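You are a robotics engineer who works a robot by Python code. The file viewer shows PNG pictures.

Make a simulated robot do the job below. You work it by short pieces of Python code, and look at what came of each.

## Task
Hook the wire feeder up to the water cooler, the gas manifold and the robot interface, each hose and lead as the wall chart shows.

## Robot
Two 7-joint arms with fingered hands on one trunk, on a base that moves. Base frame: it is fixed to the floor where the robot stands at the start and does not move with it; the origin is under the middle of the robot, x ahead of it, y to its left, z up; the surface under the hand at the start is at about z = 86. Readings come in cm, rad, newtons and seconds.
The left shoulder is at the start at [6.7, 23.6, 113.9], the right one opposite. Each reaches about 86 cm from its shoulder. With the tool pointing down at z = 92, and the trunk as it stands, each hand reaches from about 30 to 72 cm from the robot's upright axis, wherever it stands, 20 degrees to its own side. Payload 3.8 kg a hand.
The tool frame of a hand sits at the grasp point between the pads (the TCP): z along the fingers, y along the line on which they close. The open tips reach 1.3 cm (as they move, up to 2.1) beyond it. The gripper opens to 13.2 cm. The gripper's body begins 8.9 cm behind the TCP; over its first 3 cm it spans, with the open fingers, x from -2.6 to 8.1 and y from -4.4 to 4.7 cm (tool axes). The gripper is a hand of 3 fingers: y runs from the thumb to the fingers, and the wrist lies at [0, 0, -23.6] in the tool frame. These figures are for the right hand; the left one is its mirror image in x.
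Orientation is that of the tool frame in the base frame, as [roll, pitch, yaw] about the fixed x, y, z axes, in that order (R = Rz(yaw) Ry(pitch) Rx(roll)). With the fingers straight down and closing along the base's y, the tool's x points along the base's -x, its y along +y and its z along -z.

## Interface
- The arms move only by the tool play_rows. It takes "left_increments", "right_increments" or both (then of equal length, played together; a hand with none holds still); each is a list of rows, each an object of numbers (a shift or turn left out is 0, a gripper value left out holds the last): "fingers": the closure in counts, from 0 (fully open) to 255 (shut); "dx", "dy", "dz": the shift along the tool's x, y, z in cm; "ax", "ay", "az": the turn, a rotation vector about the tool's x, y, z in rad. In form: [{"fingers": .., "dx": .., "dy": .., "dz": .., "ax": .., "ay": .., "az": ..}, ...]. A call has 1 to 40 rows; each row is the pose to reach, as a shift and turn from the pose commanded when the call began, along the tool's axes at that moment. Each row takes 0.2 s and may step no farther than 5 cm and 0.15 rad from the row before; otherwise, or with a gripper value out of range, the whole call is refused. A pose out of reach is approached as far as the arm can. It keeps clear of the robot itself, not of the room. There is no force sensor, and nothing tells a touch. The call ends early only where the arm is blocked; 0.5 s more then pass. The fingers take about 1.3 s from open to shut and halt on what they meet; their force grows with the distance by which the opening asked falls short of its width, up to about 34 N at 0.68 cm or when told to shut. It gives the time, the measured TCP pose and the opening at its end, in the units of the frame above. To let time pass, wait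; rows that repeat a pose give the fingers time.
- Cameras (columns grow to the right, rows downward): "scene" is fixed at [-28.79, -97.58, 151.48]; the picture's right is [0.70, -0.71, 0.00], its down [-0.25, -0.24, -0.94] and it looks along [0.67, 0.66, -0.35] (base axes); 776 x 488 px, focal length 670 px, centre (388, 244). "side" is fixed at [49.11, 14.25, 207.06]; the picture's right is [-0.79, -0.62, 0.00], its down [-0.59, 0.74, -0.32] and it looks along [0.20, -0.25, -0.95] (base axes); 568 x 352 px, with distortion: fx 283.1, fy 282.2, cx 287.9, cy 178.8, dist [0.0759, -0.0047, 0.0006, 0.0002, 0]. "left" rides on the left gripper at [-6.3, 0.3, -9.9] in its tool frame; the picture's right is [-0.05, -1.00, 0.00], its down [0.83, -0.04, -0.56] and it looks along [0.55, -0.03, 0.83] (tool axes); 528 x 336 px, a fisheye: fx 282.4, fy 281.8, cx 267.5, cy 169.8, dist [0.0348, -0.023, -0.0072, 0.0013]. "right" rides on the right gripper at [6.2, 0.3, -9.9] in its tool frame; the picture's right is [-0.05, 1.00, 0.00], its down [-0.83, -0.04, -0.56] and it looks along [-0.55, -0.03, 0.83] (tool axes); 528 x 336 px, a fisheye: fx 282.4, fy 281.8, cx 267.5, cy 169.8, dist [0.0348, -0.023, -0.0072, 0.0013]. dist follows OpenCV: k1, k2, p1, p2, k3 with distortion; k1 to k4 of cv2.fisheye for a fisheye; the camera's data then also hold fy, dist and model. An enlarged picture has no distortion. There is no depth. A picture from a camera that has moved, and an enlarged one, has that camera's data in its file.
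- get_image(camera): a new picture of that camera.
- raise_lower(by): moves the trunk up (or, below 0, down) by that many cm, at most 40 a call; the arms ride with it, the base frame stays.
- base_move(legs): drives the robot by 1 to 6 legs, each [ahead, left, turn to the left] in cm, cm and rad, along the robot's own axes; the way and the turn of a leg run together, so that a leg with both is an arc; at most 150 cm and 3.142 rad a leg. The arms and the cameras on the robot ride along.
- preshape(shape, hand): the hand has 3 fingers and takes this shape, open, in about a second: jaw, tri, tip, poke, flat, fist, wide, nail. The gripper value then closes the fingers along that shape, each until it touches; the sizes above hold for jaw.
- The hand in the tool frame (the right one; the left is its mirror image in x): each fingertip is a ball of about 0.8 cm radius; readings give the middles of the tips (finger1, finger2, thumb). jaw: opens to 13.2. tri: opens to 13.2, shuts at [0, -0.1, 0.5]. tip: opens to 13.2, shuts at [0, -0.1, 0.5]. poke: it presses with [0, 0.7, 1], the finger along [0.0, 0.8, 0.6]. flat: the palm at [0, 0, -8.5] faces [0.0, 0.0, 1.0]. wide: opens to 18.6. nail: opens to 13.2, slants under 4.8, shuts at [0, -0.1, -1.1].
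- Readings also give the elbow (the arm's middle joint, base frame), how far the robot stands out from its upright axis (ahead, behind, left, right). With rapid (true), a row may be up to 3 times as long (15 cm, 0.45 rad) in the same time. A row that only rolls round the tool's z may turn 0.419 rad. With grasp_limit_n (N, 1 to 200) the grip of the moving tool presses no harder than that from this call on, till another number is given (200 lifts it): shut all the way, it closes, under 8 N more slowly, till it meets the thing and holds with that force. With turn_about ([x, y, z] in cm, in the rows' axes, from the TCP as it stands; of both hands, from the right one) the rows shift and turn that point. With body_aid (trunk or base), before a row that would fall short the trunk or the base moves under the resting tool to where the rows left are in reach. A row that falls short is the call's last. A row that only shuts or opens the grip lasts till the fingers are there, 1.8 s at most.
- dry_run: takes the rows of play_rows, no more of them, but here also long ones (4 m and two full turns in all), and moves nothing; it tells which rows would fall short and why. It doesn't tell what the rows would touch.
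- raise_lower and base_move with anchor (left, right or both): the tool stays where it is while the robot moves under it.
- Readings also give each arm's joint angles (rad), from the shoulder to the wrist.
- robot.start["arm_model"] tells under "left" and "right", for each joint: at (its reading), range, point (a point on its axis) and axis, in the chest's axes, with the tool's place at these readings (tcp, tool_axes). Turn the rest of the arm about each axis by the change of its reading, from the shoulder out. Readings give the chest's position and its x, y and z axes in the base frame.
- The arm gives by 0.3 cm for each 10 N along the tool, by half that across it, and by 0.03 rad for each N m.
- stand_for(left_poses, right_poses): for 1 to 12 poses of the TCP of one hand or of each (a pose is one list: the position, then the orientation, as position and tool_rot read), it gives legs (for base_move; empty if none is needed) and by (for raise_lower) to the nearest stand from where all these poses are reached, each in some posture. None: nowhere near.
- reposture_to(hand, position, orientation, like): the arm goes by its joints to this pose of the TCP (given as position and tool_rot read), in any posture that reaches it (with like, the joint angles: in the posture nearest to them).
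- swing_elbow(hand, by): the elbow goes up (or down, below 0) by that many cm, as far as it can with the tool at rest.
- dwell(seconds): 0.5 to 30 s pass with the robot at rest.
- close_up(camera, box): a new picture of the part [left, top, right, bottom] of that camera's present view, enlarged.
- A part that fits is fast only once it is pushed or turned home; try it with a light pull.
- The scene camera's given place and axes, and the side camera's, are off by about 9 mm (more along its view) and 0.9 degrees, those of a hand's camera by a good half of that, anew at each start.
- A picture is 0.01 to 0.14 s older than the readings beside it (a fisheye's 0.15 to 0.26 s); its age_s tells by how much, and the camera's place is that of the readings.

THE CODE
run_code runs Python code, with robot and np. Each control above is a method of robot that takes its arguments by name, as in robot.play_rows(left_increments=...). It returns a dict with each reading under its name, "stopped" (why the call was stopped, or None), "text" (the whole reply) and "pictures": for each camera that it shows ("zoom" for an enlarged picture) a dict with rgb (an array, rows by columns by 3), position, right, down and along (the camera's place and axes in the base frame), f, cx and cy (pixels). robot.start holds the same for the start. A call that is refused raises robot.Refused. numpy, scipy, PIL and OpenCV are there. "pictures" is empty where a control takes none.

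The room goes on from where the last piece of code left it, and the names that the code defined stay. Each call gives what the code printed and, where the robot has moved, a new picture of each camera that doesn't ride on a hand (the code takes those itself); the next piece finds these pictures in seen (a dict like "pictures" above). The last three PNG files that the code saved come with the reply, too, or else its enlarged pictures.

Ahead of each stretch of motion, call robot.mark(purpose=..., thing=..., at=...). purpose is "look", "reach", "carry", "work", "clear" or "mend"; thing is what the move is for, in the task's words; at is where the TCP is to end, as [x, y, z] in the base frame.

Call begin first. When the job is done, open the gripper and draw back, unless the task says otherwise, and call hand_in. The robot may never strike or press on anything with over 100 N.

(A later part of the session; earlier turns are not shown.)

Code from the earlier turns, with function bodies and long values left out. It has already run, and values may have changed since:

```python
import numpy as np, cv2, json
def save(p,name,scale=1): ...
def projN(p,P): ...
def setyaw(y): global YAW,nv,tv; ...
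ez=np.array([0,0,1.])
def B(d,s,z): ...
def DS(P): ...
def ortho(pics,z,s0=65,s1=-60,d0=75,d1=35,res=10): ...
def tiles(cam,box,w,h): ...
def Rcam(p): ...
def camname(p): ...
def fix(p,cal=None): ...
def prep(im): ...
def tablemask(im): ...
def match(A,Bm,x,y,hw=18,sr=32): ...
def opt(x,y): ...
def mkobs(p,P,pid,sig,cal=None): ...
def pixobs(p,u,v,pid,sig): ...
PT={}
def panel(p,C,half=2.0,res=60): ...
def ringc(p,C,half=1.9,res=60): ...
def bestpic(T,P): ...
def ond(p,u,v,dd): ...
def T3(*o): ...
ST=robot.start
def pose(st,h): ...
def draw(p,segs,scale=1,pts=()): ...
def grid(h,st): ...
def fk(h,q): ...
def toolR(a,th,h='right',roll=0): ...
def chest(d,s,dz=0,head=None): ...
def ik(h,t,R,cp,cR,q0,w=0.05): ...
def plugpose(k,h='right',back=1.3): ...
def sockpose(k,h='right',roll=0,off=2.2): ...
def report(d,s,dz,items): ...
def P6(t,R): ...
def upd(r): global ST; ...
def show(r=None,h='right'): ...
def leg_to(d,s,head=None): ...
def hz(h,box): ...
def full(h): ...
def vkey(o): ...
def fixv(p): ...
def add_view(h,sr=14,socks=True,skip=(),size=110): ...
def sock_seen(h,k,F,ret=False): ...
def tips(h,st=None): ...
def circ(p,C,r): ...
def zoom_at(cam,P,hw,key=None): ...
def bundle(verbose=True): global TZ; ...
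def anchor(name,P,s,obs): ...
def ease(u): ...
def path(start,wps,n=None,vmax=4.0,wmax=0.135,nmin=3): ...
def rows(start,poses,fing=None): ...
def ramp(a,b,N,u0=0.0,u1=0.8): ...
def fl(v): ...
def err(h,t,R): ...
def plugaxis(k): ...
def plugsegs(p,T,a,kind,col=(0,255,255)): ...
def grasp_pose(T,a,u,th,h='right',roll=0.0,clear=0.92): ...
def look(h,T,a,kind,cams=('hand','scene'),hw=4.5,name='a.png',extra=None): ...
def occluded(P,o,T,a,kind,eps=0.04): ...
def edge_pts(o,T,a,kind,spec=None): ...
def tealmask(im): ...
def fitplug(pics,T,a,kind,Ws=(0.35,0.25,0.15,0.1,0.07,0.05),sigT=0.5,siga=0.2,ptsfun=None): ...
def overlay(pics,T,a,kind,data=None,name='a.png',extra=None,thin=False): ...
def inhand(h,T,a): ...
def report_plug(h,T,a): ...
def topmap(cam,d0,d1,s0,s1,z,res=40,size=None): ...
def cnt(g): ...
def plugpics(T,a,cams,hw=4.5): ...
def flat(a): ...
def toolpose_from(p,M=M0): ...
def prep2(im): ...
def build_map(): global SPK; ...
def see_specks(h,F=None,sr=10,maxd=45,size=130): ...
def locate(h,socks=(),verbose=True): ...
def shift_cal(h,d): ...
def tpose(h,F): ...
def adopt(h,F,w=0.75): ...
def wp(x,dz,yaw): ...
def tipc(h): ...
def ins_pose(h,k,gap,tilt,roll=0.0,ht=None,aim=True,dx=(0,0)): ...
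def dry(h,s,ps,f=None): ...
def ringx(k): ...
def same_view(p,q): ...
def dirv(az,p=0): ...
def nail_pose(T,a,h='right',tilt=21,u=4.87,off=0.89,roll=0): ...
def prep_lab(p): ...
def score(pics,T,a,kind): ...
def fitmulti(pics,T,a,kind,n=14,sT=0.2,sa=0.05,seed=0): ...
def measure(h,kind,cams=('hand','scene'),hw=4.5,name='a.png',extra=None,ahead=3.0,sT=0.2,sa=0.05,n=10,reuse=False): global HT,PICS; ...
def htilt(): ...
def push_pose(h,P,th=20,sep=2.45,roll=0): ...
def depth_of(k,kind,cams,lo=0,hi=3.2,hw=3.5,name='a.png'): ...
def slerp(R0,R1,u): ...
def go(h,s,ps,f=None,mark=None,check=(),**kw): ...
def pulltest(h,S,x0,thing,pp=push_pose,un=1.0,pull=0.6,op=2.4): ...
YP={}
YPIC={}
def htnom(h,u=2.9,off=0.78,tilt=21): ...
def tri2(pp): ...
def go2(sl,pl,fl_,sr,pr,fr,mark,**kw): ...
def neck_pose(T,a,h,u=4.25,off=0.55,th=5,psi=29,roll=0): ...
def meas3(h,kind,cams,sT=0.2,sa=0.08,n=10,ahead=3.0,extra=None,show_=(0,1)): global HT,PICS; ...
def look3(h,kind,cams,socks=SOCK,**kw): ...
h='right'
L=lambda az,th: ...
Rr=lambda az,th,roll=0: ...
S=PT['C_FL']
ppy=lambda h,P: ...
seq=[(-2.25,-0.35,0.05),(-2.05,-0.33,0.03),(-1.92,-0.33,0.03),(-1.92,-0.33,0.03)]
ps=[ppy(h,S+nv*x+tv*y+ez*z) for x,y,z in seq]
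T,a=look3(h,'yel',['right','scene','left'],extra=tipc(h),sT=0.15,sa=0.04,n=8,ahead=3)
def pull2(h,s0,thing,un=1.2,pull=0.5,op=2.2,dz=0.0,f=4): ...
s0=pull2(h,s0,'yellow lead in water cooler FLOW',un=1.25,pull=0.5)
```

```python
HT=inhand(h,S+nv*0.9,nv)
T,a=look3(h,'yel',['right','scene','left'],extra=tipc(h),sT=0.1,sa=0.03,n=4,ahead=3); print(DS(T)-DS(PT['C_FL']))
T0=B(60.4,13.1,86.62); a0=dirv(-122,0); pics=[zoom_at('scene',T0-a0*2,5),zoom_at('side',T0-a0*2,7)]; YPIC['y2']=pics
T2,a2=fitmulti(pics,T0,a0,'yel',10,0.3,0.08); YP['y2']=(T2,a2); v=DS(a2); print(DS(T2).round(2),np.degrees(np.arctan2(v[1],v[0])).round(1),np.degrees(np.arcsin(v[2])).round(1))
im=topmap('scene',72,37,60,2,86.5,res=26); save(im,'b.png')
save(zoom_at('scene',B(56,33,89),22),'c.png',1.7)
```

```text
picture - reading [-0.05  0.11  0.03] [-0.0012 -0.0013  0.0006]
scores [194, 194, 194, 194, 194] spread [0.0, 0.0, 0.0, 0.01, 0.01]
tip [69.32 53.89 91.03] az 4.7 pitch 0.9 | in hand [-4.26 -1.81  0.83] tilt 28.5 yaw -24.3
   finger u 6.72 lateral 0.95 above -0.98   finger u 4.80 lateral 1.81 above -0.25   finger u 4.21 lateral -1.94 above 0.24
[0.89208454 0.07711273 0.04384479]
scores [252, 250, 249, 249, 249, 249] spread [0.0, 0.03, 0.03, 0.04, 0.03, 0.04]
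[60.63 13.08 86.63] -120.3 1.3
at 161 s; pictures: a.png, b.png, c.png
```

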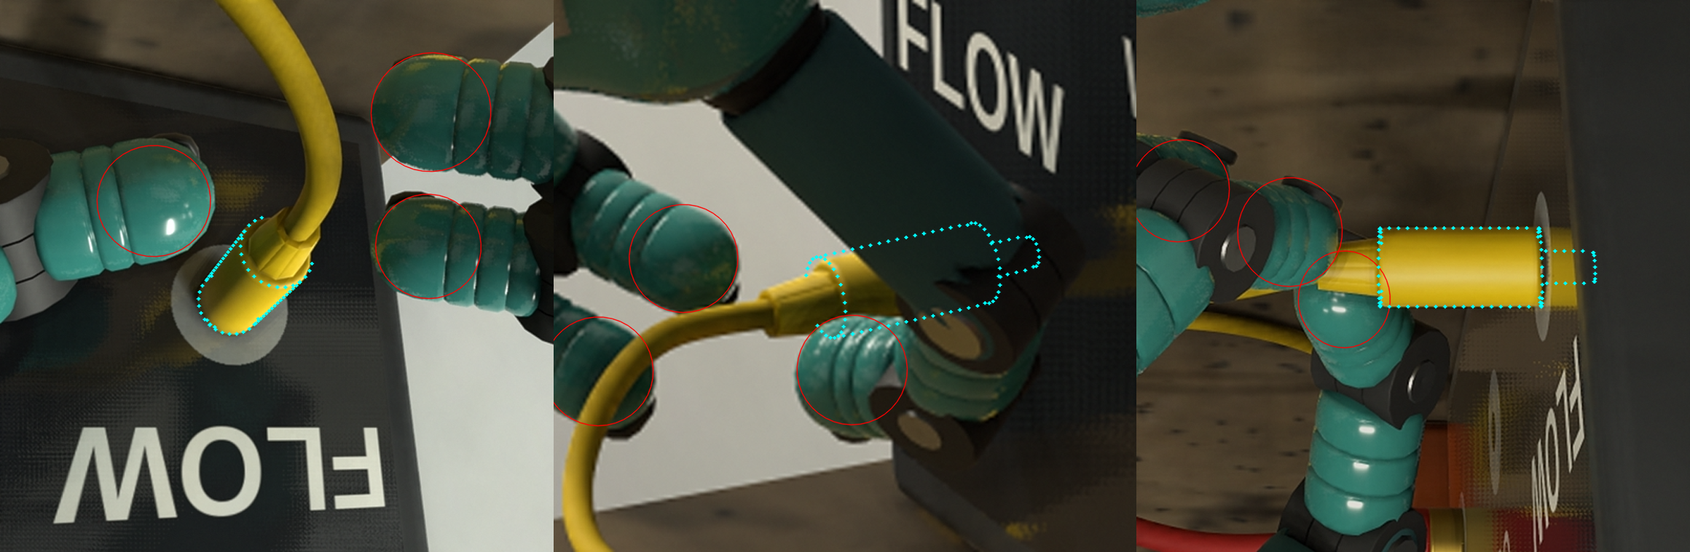

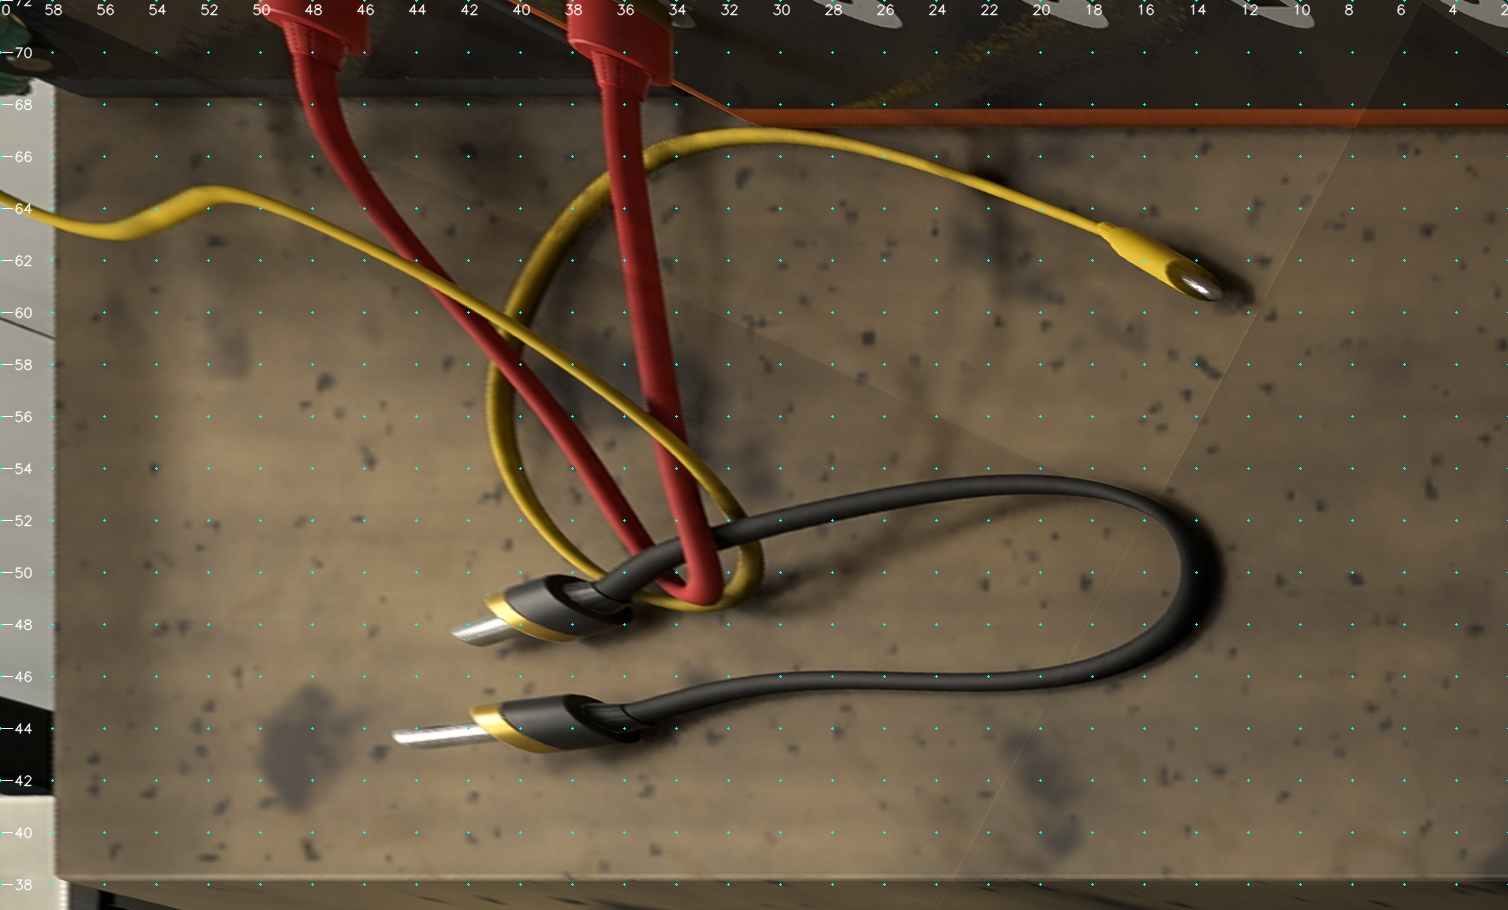

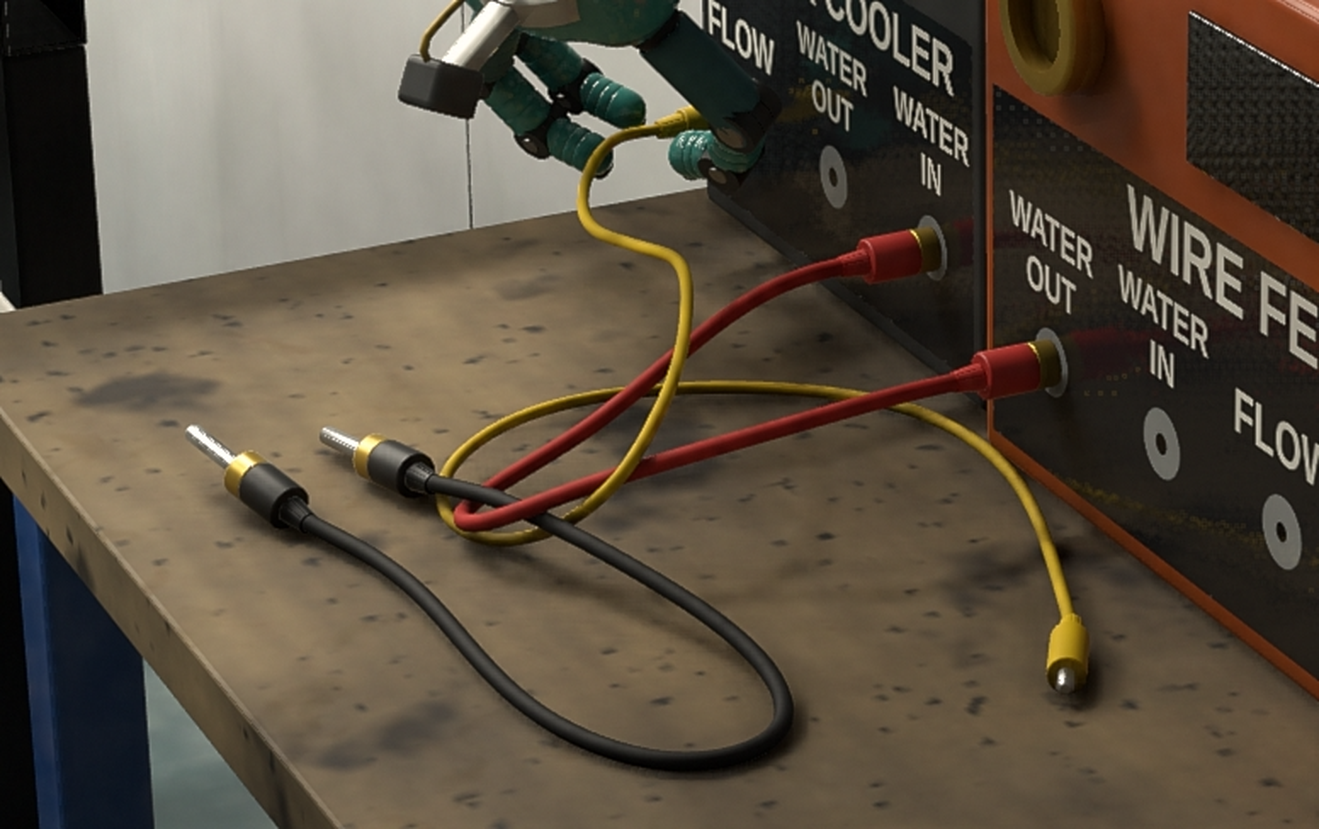

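```python
s=pose(ST,h); th_=tips(h)[2]; print(DS(th_-S))
goal=S+nv*(0.9-4.05)+tv*(0.04-1.17)+ez*0.0
dv=goal-th_; print(DS(dv))
ps=[(s[0]+dv*k,s[1]) for k in (0.4,0.75,0.95,1.0,1.0)]
r=go(h,s,ps,None,mark=('work','yellow lead, first plug: straighten in water cooler FLOW'))
```

```text
[-3.1301619  -2.36820223 -0.35222247]
[-0.0198381   1.23820223  0.35222247]
t=162.0 right stopped: None DS [64.84 54.77 89.93] gap 2.12 q [ 2.36 -0.1  -2.16  0.83 -0.98  0.67  2.4 ] elbow [ 40.  25. 121.] tips [[1.17, 1.9, -1.11], [-1.21, 1.97, -1.01], [0.05, -2.11, -1.24]]
([0.02, -0.02, -0.08], [0.0, 0.0, 0.0])
at 162 s; pictures: scene, side
```

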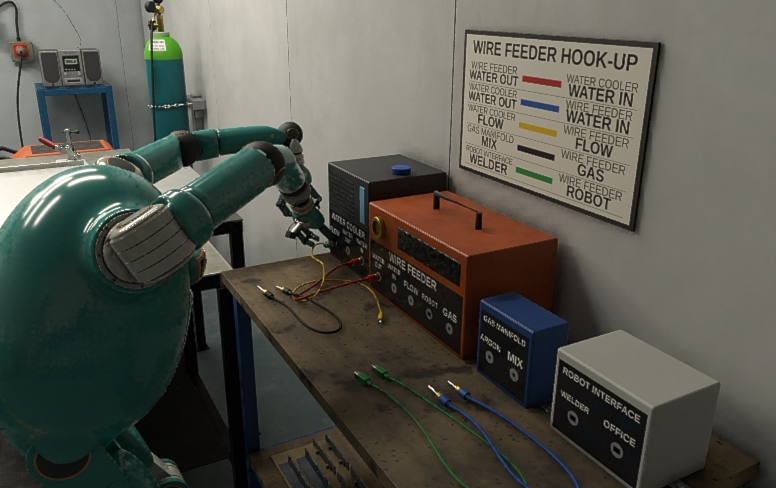

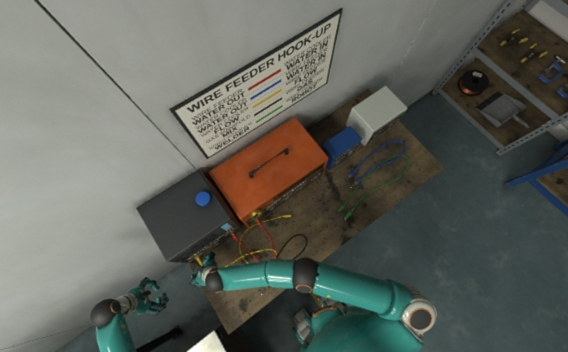

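```python
HT=inhand(h,S+nv*0.9,nv)
T,a=look3(h,'yel',['right','scene','left'],extra=tipc(h),sT=0.1,sa=0.03,n=4,ahead=3); print(DS(T)-DS(PT['C_FL']))
```

```text
picture - reading [-0.04 -0.02  0.18] [ 0.0026 -0.0095 -0.0006]
scores [165, 163, 163, 163, 163] spread [0.0, 0.0, 0.01, 0.0, 0.01]
tip [69.33 53.82 91.04] az -0.7 pitch 0.3 | in hand [-3.59 -2.96  0.83] tilt 28.9 yaw -29.7
   finger u 6.84 lateral 1.47 above -0.93   finger u 5.02 lateral 2.44 above -0.27   finger u 4.05 lateral -1.16 above 0.37
[0.90606146 0.01228951 0.05570831]
at 162 s; pictures: a.png
```

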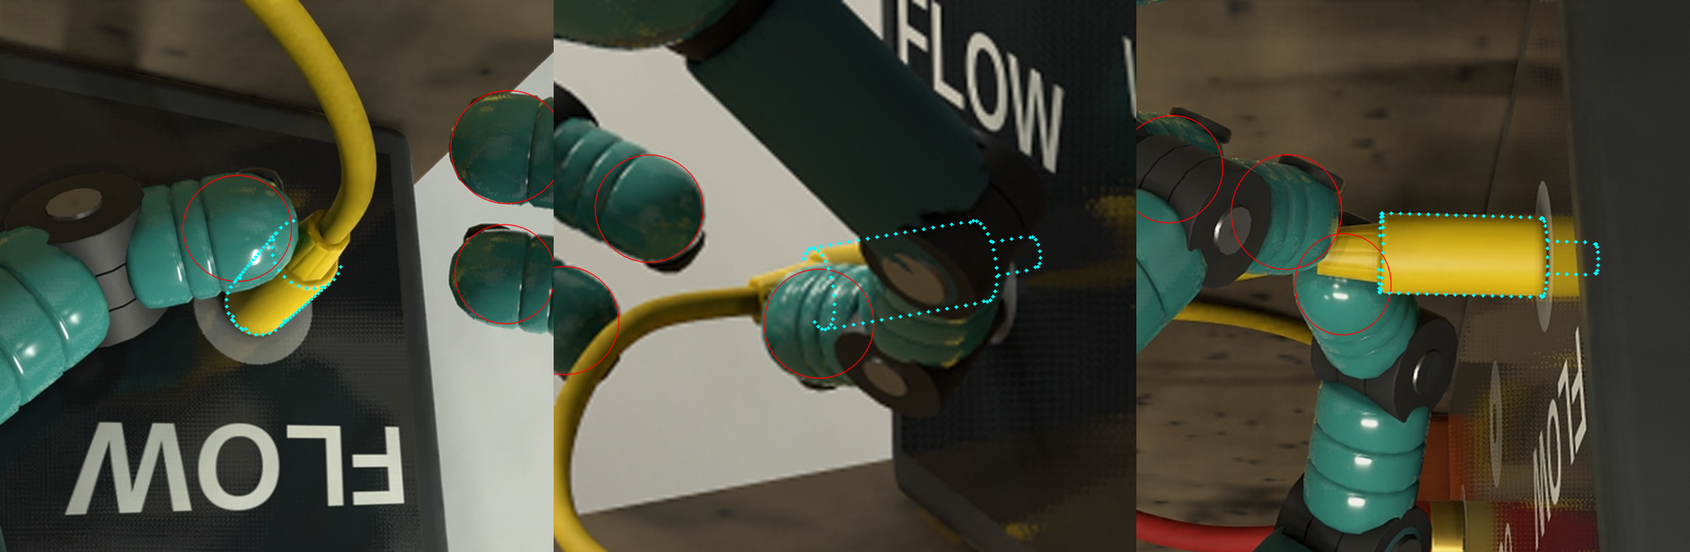

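```python
sr=pose(ST,'right'); sl=pose(ST,'left')
waitR=(B(59,-15,97),Rr(80,20))
pr=path(sr,[(sr[0]+ez*2.8-tv*0.4,sr[1]),(B(60,46,99),slerp(sr[1],waitR[1],0.15)),(B(57,15,101),slerp(sr[1],waitR[1],0.6)),waitR],vmax=4.4)
# sweep pose: left thumb between plug and panel
Rs=L(-22,15); GS=4.0; thumb=np.array([0,-(GS/2+0.91),-1.15])
T2,a2=YP['y2']; l2=np.cross(ez,flat(a2)); c2=T2-a2*2.5
Pth=c2+l2*1.85; Pth[2]=87.3
sw=(Pth-Rs@thumb,Rs); print('thumb',DS(Pth),'tcp',DS(sw[0]))
for nm,v in (('f1',[-1.2,GS/2+0.91,-1.1]),('f2',[1.2,GS/2+0.91,-1.1]),('th knuckle',[0,-(GS/2+3.0),-1.9]),('th mid',[0,-6.4,-4.9]),('palm',[2.8,0,-11]),('palm2',[1.5,-4.4,-11]),('wrist',[0,0,-23.6])): print(nm,DS(sw[0]+Rs@v).round(1))
hvl=(sw[0]+ez*2.2,Rs)
pl=[sl]*4+path(sl,[(B(60,62,100),L(-80,15)),(B(57,38,101),L(-50,15)),(sw[0]+ez*7-nv*1.5+tv*3,L(-25,15)),hvl],vmax=4.2); pl+=[pl[-1]]
print(len(pr),len(pl)); print([round(np.linalg.norm(pl[min(i,len(pl)-1)][0]-pr[min(i,len(pr)-1)][0])) for i in range(len(pl))])
go2(sl,pl,[None],sr,pr,[None],None)
```

```text
thumb [63.49087095 14.30637246 87.3       ] tcp [62.67673453 11.49676883 86.1891853 ]
f1 [60.2  9.3 86.9]
f2 [62.4  8.5 87.6]
th knuckle [64.1 16.3 88. ]
th mid [63.9 17.9 90.9]
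palm [62.5 11.6 97.5]
palm2 [63.  16.1 97.2]
wrist [ 57.   13.8 109. ]
23 27
[15, 15, 16, 17, 20, 23, 26, 28, 30, 31, 32, 33, 33, 33, 33, 33, 34, 34, 33, 32, 30, 29, 29, 28, 28, 28, 28]
ok 27
at 162 s; pictures: scene, side
```

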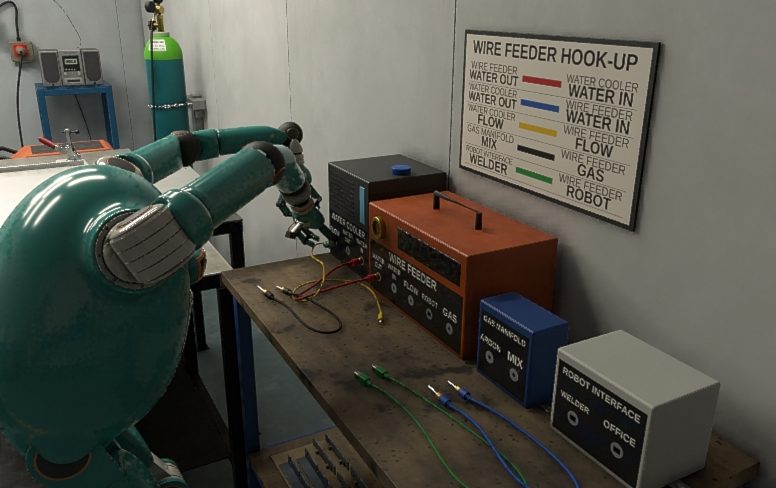

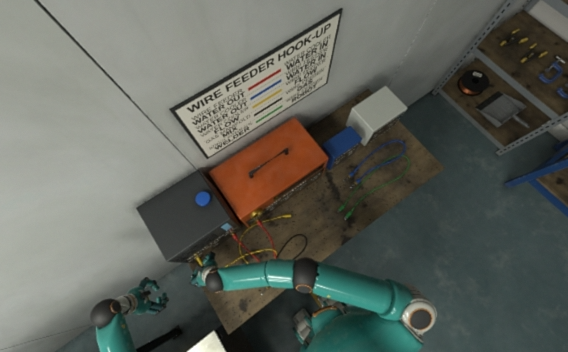

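```python
Rs=toolR(dirv(-22,0),np.radians(15),'left',np.radians(-7)); Pth[2]=87.08; sw=(Pth-Rs@thumb,Rs); hvl=(sw[0]+ez*2.0,Rs)
pl=[sl]*4+path(sl,[(B(60,62,100),L(-80,15)),(B(57,38,101),L(-50,15)),(sw[0]+ez*7-nv*1.5+tv*3,Rs),hvl],vmax=4.2); pl+=[pl[-1]]
r=go2(sl,pl,ramp(cnt(2.0),cnt(GS),len(pl),0.4,0.8),sr,pr,[cnt(2.35)],('reach','yellow lead, second plug',hvl[0]),grasp_limit_n=25)
```

```text
t=167.5 left stopped: None DS [62.52 11.44 88.19] gap 3.95 q [ 1.87  0.24 -1.3   1.13 -1.76  1.28  2.5 ] elbow [ 46.  44. 112.] tips [[-1.19, 2.73, -0.99], [1.21, 2.87, -1.12], [0.0, -2.96, -1.21]]
([-0.12, 0.05, -0.14], [0.0034, -0.0015, -0.0006])
t=167.5 right stopped: None DS [ 58.8  -15.04  97.1 ] gap 2.36 q [ 2.26  1.62 -2.14  1.43 -0.82  1.25  0.18] elbow [ 28. -23. 125.] tips [[1.21, 1.95, -0.99], [-1.2, 2.01, -1.07], [-0.01, -2.2, -1.19]]
([-0.2, -0.04, 0.1], [-0.0062, -0.0004, -0.0041])
at 168 s; pictures: scene, side
```

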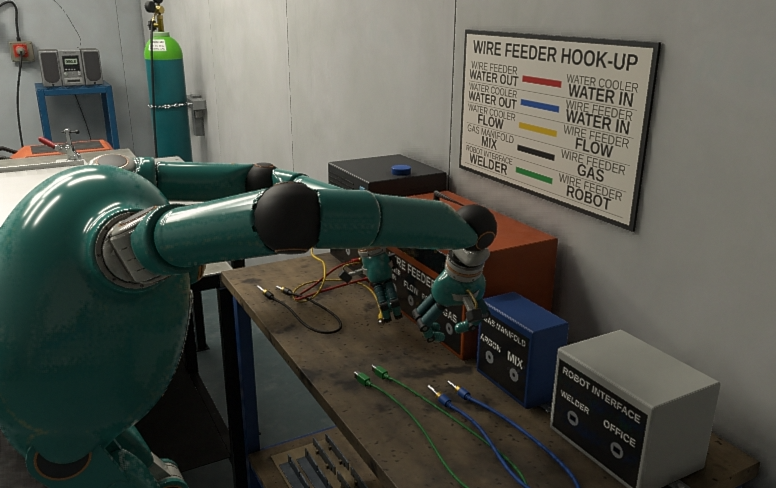

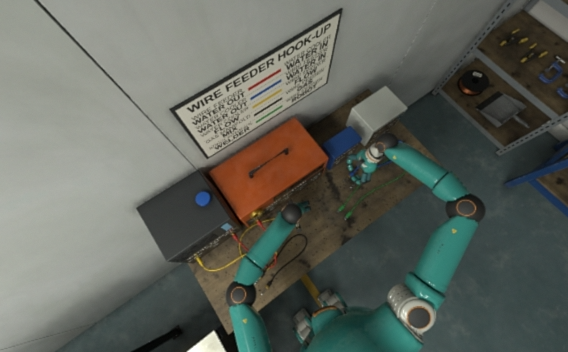

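```python
h='left'; HT=inhand(h,*YP['y2'])
T,a=look3(h,'yel',['left','right','scene'],extra=tipc(h),sT=0.05,sa=0.02,n=3); print([DS(t).round(2) for t in tips(h)])
pics=[zoom_at('side',PT['C_FL']-nv*2,6),zoom_at('scene',PT['C_FL']-nv*2,6)]
T1,a1=fitmulti(pics,PT['C_FL']+nv*0.9,nv,'yel',4,0.05,0.03); v=DS(a1); print(DS(T1-PT['C_FL']).round(2),np.degrees(v[1:]).round(1)); overlay(pics,T1,a1,'yel',name='b.png')
```

```text
picture - reading [-0.05 -0.12  0.17] [0.001  0.0008 0.0004]
scores [257, 257, 256, 256] spread [0.0, 0.01, 0.01, 0.01]
tip [60.67 13.11 86.62] az -120.4 pitch 0.4 | in hand [-2.67 -1.14  0.92] tilt 22.3 yaw 79.5
   finger u -3.43 lateral 0.50 above 2.14   finger u -3.15 lateral 0.91 above 2.25   finger u 2.38 lateral 0.53 above 1.96
[array([60.18,  9.44, 89.28]), array([62.28,  8.53, 90.04]), array([63.34, 14.32, 89.13])]
scores [103, 103, 103, 103, 103] spread [0.0, 0.23, 0.05, 0.02, 0.2]
[ 0.95  0.09 -0.48] [-0.5 -3.7]
at 168 s; pictures: a.png, b.png
```

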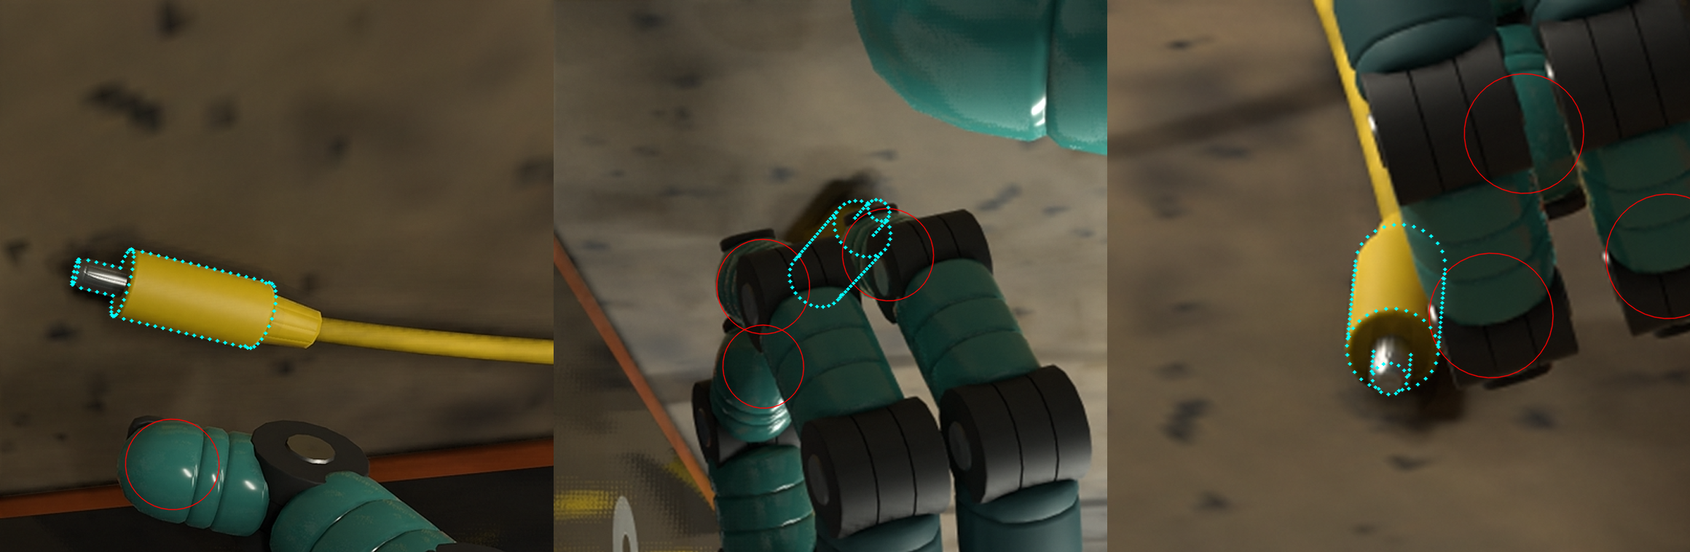

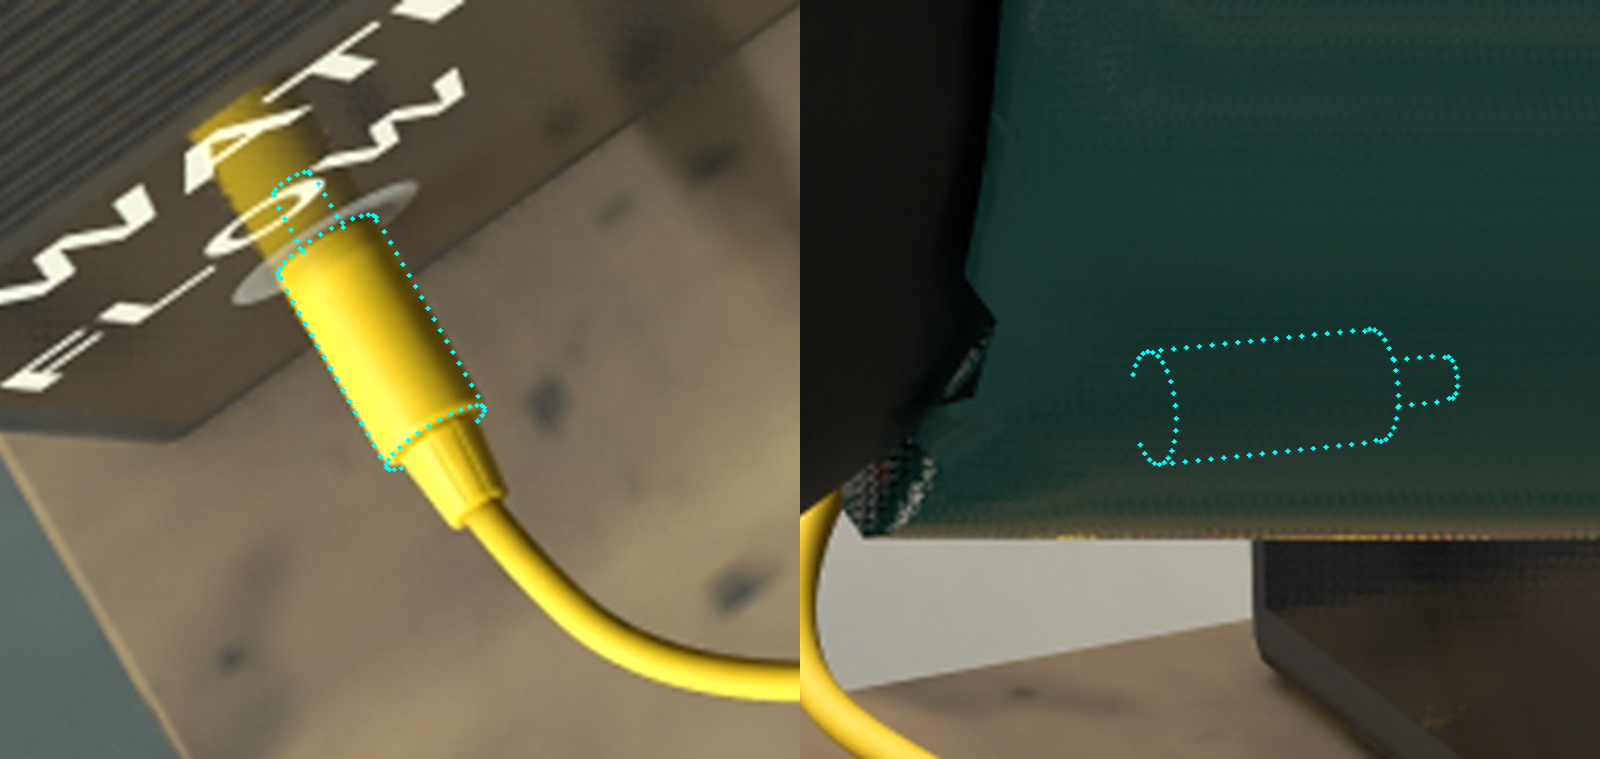

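```python
s=pose(ST,h); p1=(sw[0]+tv*0.5+nv*0.25,Rs); p2=(p1[0]-nv*3.8+tv*0.2,Rs)
cg=B(58.9,15.9,86.6); apr=dirv(-122,0); hv=nail_pose(cg+apr*3,apr,h,tilt=4,u=3.0,off=2.4)
ps=path(s,[(p1[0]+ez*0.05,Rs)],n=4)+path(p1,[p2],n=6)
ps2=path(p2,[(p2[0]+ez*1.8+nv*0.2,slerp(Rs,hv[1],0.1)),hv],wmax=0.14); ps+=ps2+[ps2[-1]]
f=[None]*10+ramp(cnt(GS),cnt(1.95),len(ps2)+1,0.2,0.7); print(len(ps))
for t,R in ps[10:]: print(DS(t+R@[0,-7.1,-4.9]).round(1),end=' ')
r=go(h,s,ps,f,mark=('reach','yellow lead, second plug: draw it clear of the panel'),grasp_limit_n=25)
```

```text
28
[60.9 19.6 90.4] [61.3 19.5 91.1] [62.  19.2 92. ] [62.8 18.8 92.3] [63.6 18.3 92.4] [64.4 17.7 92.5] [65.  17.  92.7] [65.6 16.4 92.8] [65.9 15.7 92.8] [66.2 15.  92.9] [66.2 14.3 92.9] [66.2 13.7 92.9] [65.9 13.2 92.9] [65.6 12.8 92.9] [65.3 12.6 92.8] [65.1 12.4 92.8] [65.  12.4 92.8] [65.  12.4 92.8] t=173.3 left stopped: None DS [58.87 15.87 87.79] gap 1.98 q [ 1.9   0.26 -1.32  1.09 -1.53  1.48  0.66] elbow [ 46.  44. 113.] tips [[-1.16, 1.76, -1.08], [1.23, 1.8, -1.04], [0.02, -1.89, -1.25]]
([0.08, -0.0, -0.08], [-0.0044, 0.0009, 0.0015])
at 173 s; pictures: scene, side
```

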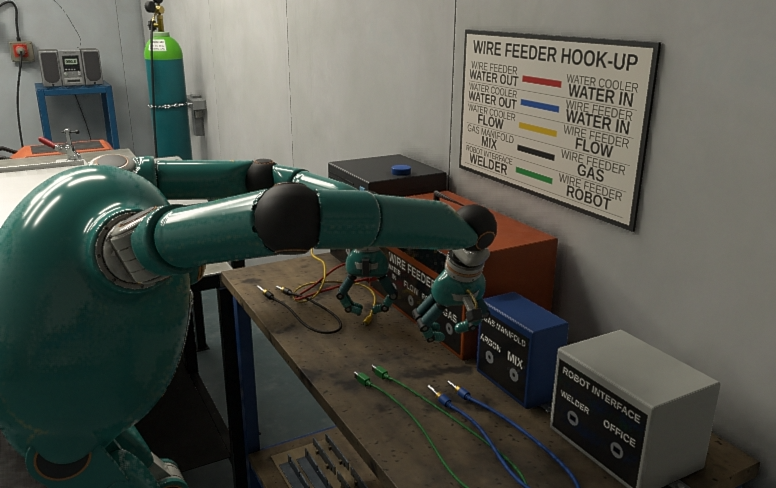

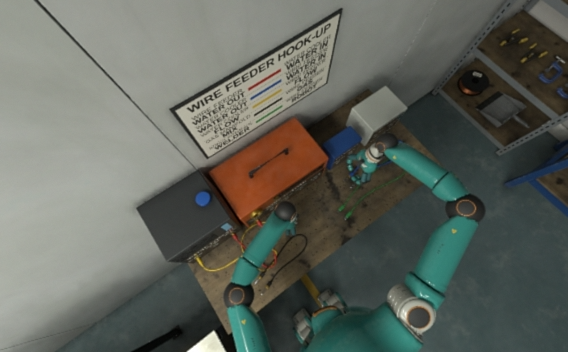

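```python
HT=inhand(h,cg+apr*3,apr)
T,a=look3(h,'yel',['left','right','scene'],extra=tipc(h),sT=0.6,sa=0.15,n=16)
```

```text
picture - reading [-0.04  0.05  0.08] [-0.0027  0.0003  0.0034]
scores [261, 258, 252, 231, 230, 219] spread [0.0, 0.03, 0.05, 0.43, 0.33, 0.17]
tip [57.06 13.49 86.79] az -131.9 pitch 4.3 | in hand [2.91 0.23 1.28] tilt -0.2 yaw 9.9
   finger u 3.74 lateral 2.17 above 2.37   finger u 1.38 lateral 1.80 above 2.32   finger u 3.20 lateral -1.57 above 2.54
at 173 s; pictures: a.png
```

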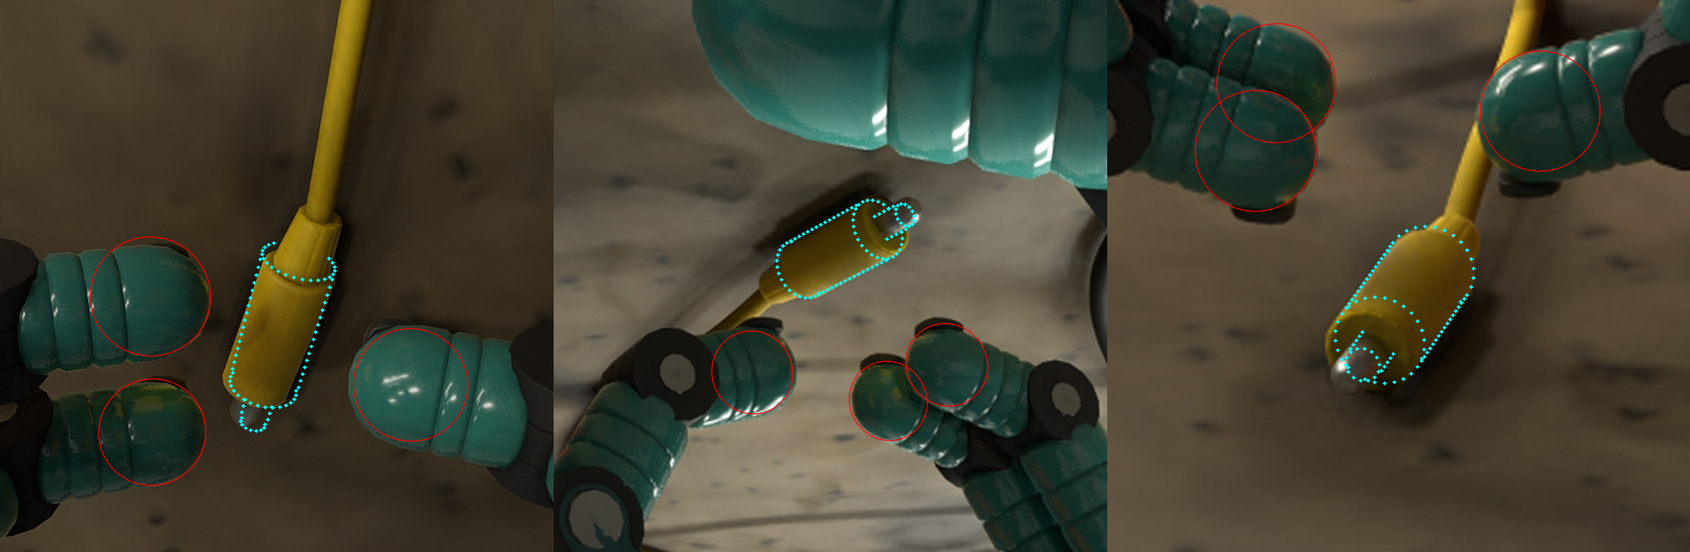

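```python
a0=dirv(-135,1); T0=T-a*3.5+a0*3.7; T0[2]=86.62; HT=inhand(h,T0,a0)
T,a=meas3(h,'yel',['left','right','scene'],extra=tipc(h),sT=0.1,sa=0.03,n=10)
c=T-a*2.2; af=flat(a); Tf=c+af*2.2
tg,Rg=nail_pose(Tf,af,h,tilt=4,u=3.0,off=0.48)
for nm,v in (('th mid',[0,-6.75,-4.9]),('cam',[-8.3,-1.0,-9.9]),('f knuckle',[-1.2,4,-0.9])): print(nm,DS(tg+Rg@v).round(1))
```

```text
scores [312, 312, 311, 311, 311, 311] spread [0.0, 0.0, 0.01, 0.01, 0.01, 0.01]
tip [56.86 13.54 86.61] az -135.8 pitch 0.2 | in hand [2.96 0.43 1.46] tilt 4.0 yaw 13.9
   finger u 3.84 lateral 2.25 above 2.28   finger u 1.51 lateral 1.73 above 2.40   finger u 3.58 lateral -1.46 above 2.47
th mid [63.8 11.  90.8]
cam [66.  21.2 95.3]
f knuckle [57.  19.4 86.8]
at 173 s; pictures: a.png
```

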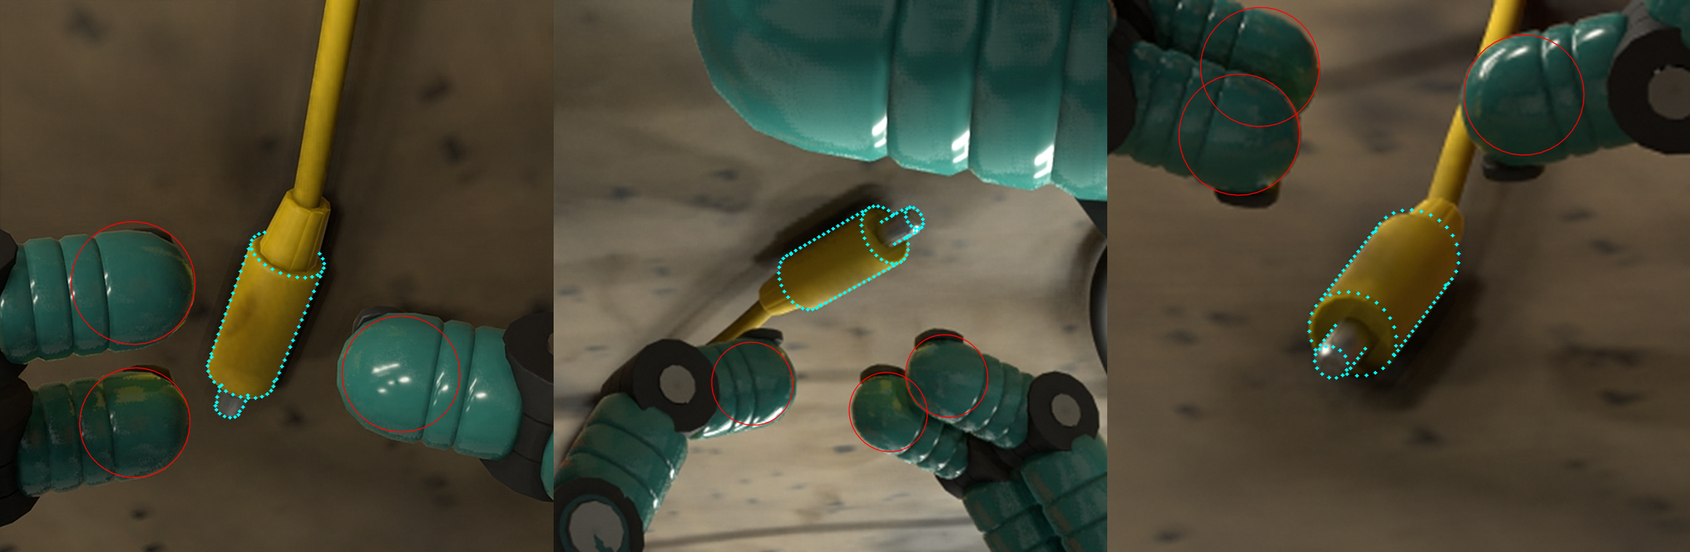

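```python
s=pose(ST,h); tg,Rg=nail_pose(Tf,af,h,tilt=4,u=3.0,off=0.45)
ps=path(s,[(tg+ez*1.0,Rg),(tg,Rg)],n=5)+[(tg,Rg),(tg,Rg)]
r=go(h,s,ps,[None]*6+[255],mark=('reach','yellow lead, second plug'),grasp_limit_n=5)
HT=inhand(h,Tf,af)
```

```text
t=175.8 left stopped: None DS [58.82 15.7  86.06] gap 0.71 q [ 1.88  0.22 -1.34  1.03 -1.54  1.47  0.39] elbow [ 46.  43. 112.] tips [[-1.2, 0.87, -1.14], [1.21, 0.98, -1.12], [-0.07, -1.46, -1.36]]
([-0.07, 0.07, 0.13], [0.0017, -0.0009, 0.0023])
at 176 s; pictures: scene, side
```

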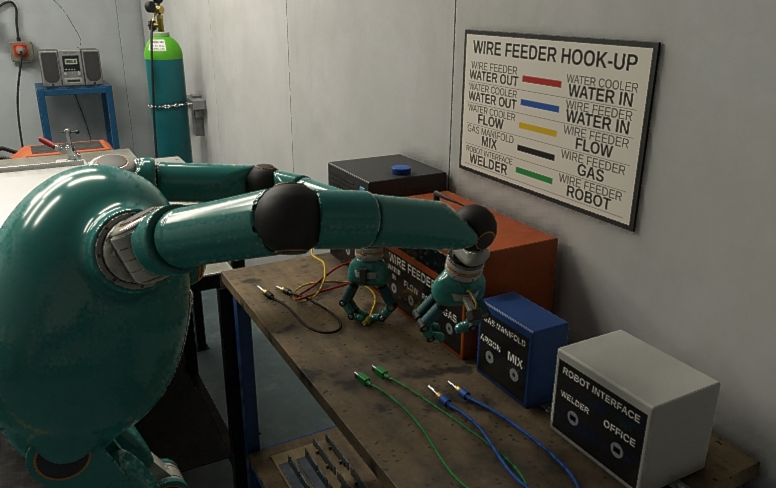

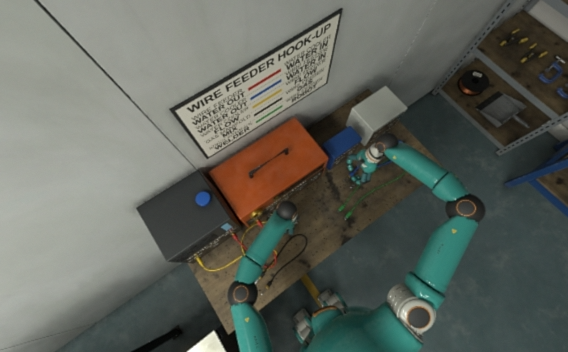

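```python
T,a=look3(h,'yel',['left','right','scene'],extra=tipc(h),sT=0.12,sa=0.05,n=8)
```

```text
picture - reading [ 0.04 -0.01 -0.07] [-0.0002 -0.0015 -0.001 ]
scores [214, 213, 213, 213, 213, 213] spread [0.0, 0.01, 0.01, 0.0, 0.0, 0.0]
tip [56.92 13.5  86.59] az -135.3 pitch -0.2 | in hand [ 2.95 -0.22 -0.38] tilt 4.1 yaw -0.4
   finger u 4.20 lateral 1.06 above 0.46   finger u 1.79 lateral 1.19 above 0.61   finger u 3.07 lateral -1.26 above 0.76
at 176 s; pictures: a.png
```

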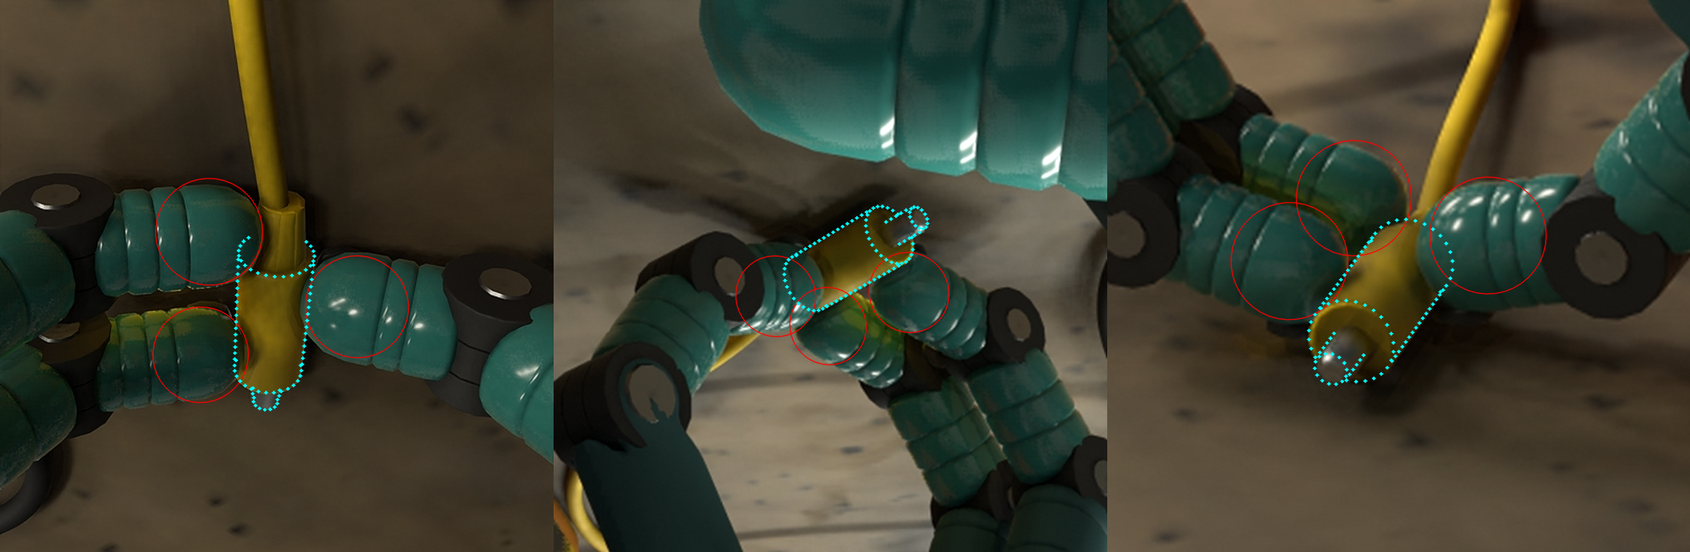

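```python
s=pose(ST,h)
up=[(s[0]+ez*0.5,s[1])]
wps=[(B(57.6,14,87.4),L(-128,4)),(B(56.3,10.8,87.6),L(-100,4)),(B(57,8.3,87.9),L(-55,4)),(B(60.5,9.5,88.6),L(-2,5))]
ps=up+path(up[-1],wps,vmax=2.0,wmax=0.145); ps+=[ps[-1]]; print(len(ps))
pre=ins_pose(h,'F_FL',0.8,np.radians(5))
r=go(h,s,ps,None,mark=('carry','yellow lead, second plug, to wire feeder FLOW',pre[0]),check=[pre,ins_pose(h,'F_FL',-0.8,np.radians(5))])
```

```text
24
NOT MOVED left hand would fall short: row 26 (row 26: the arm is stretched; short by 0.4 cm and 0.0 rad; the last pose is in reach with the trunk moved by -5.0 cm; with body_aid the robot looks for a place from which the rows are in reach)
left fingertips at the last pose, as now bent (base frame): [[64.4, -7.7, 91.2], [66.6, -8.5, 91.4], [66.1, -5.9, 91.5]]
at 176 s; pictures: scene, side
```

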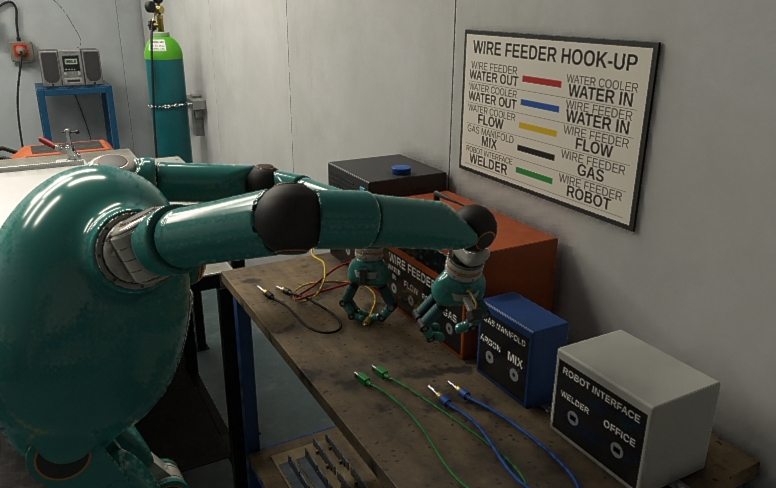

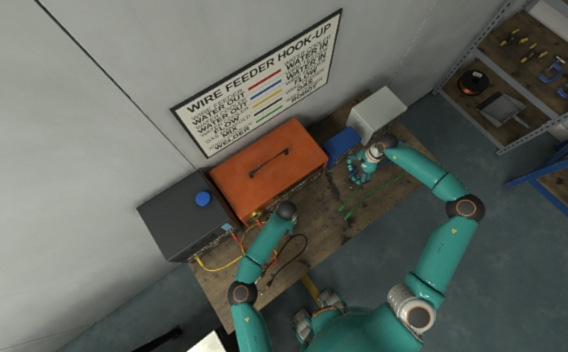

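```python
T,a=look3(h,'yel',['left','right','scene'],extra=tipc(h),sT=0.15,sa=0.08,n=8)
save(zoom_at('scene',B(56,24,88),20),'b.png',1.7)
```

```text
picture - reading [ 0.01 -0.   -0.02] [-0.0001 -0.0015 -0.0011]
scores [217, 216, 216, 216, 216, 215] spread [0.0, 0.02, 0.02, 0.02, 0.02, 0.02]
tip [56.94 13.5  86.61] az -135.1 pitch 0.3 | in hand [ 2.94 -0.22 -0.41] tilt 3.6 yaw -0.5
   finger u 4.19 lateral 1.05 above 0.47   finger u 1.79 lateral 1.18 above 0.60   finger u 3.05 lateral -1.27 above 0.76
at 176 s; pictures: a.png, b.png
```

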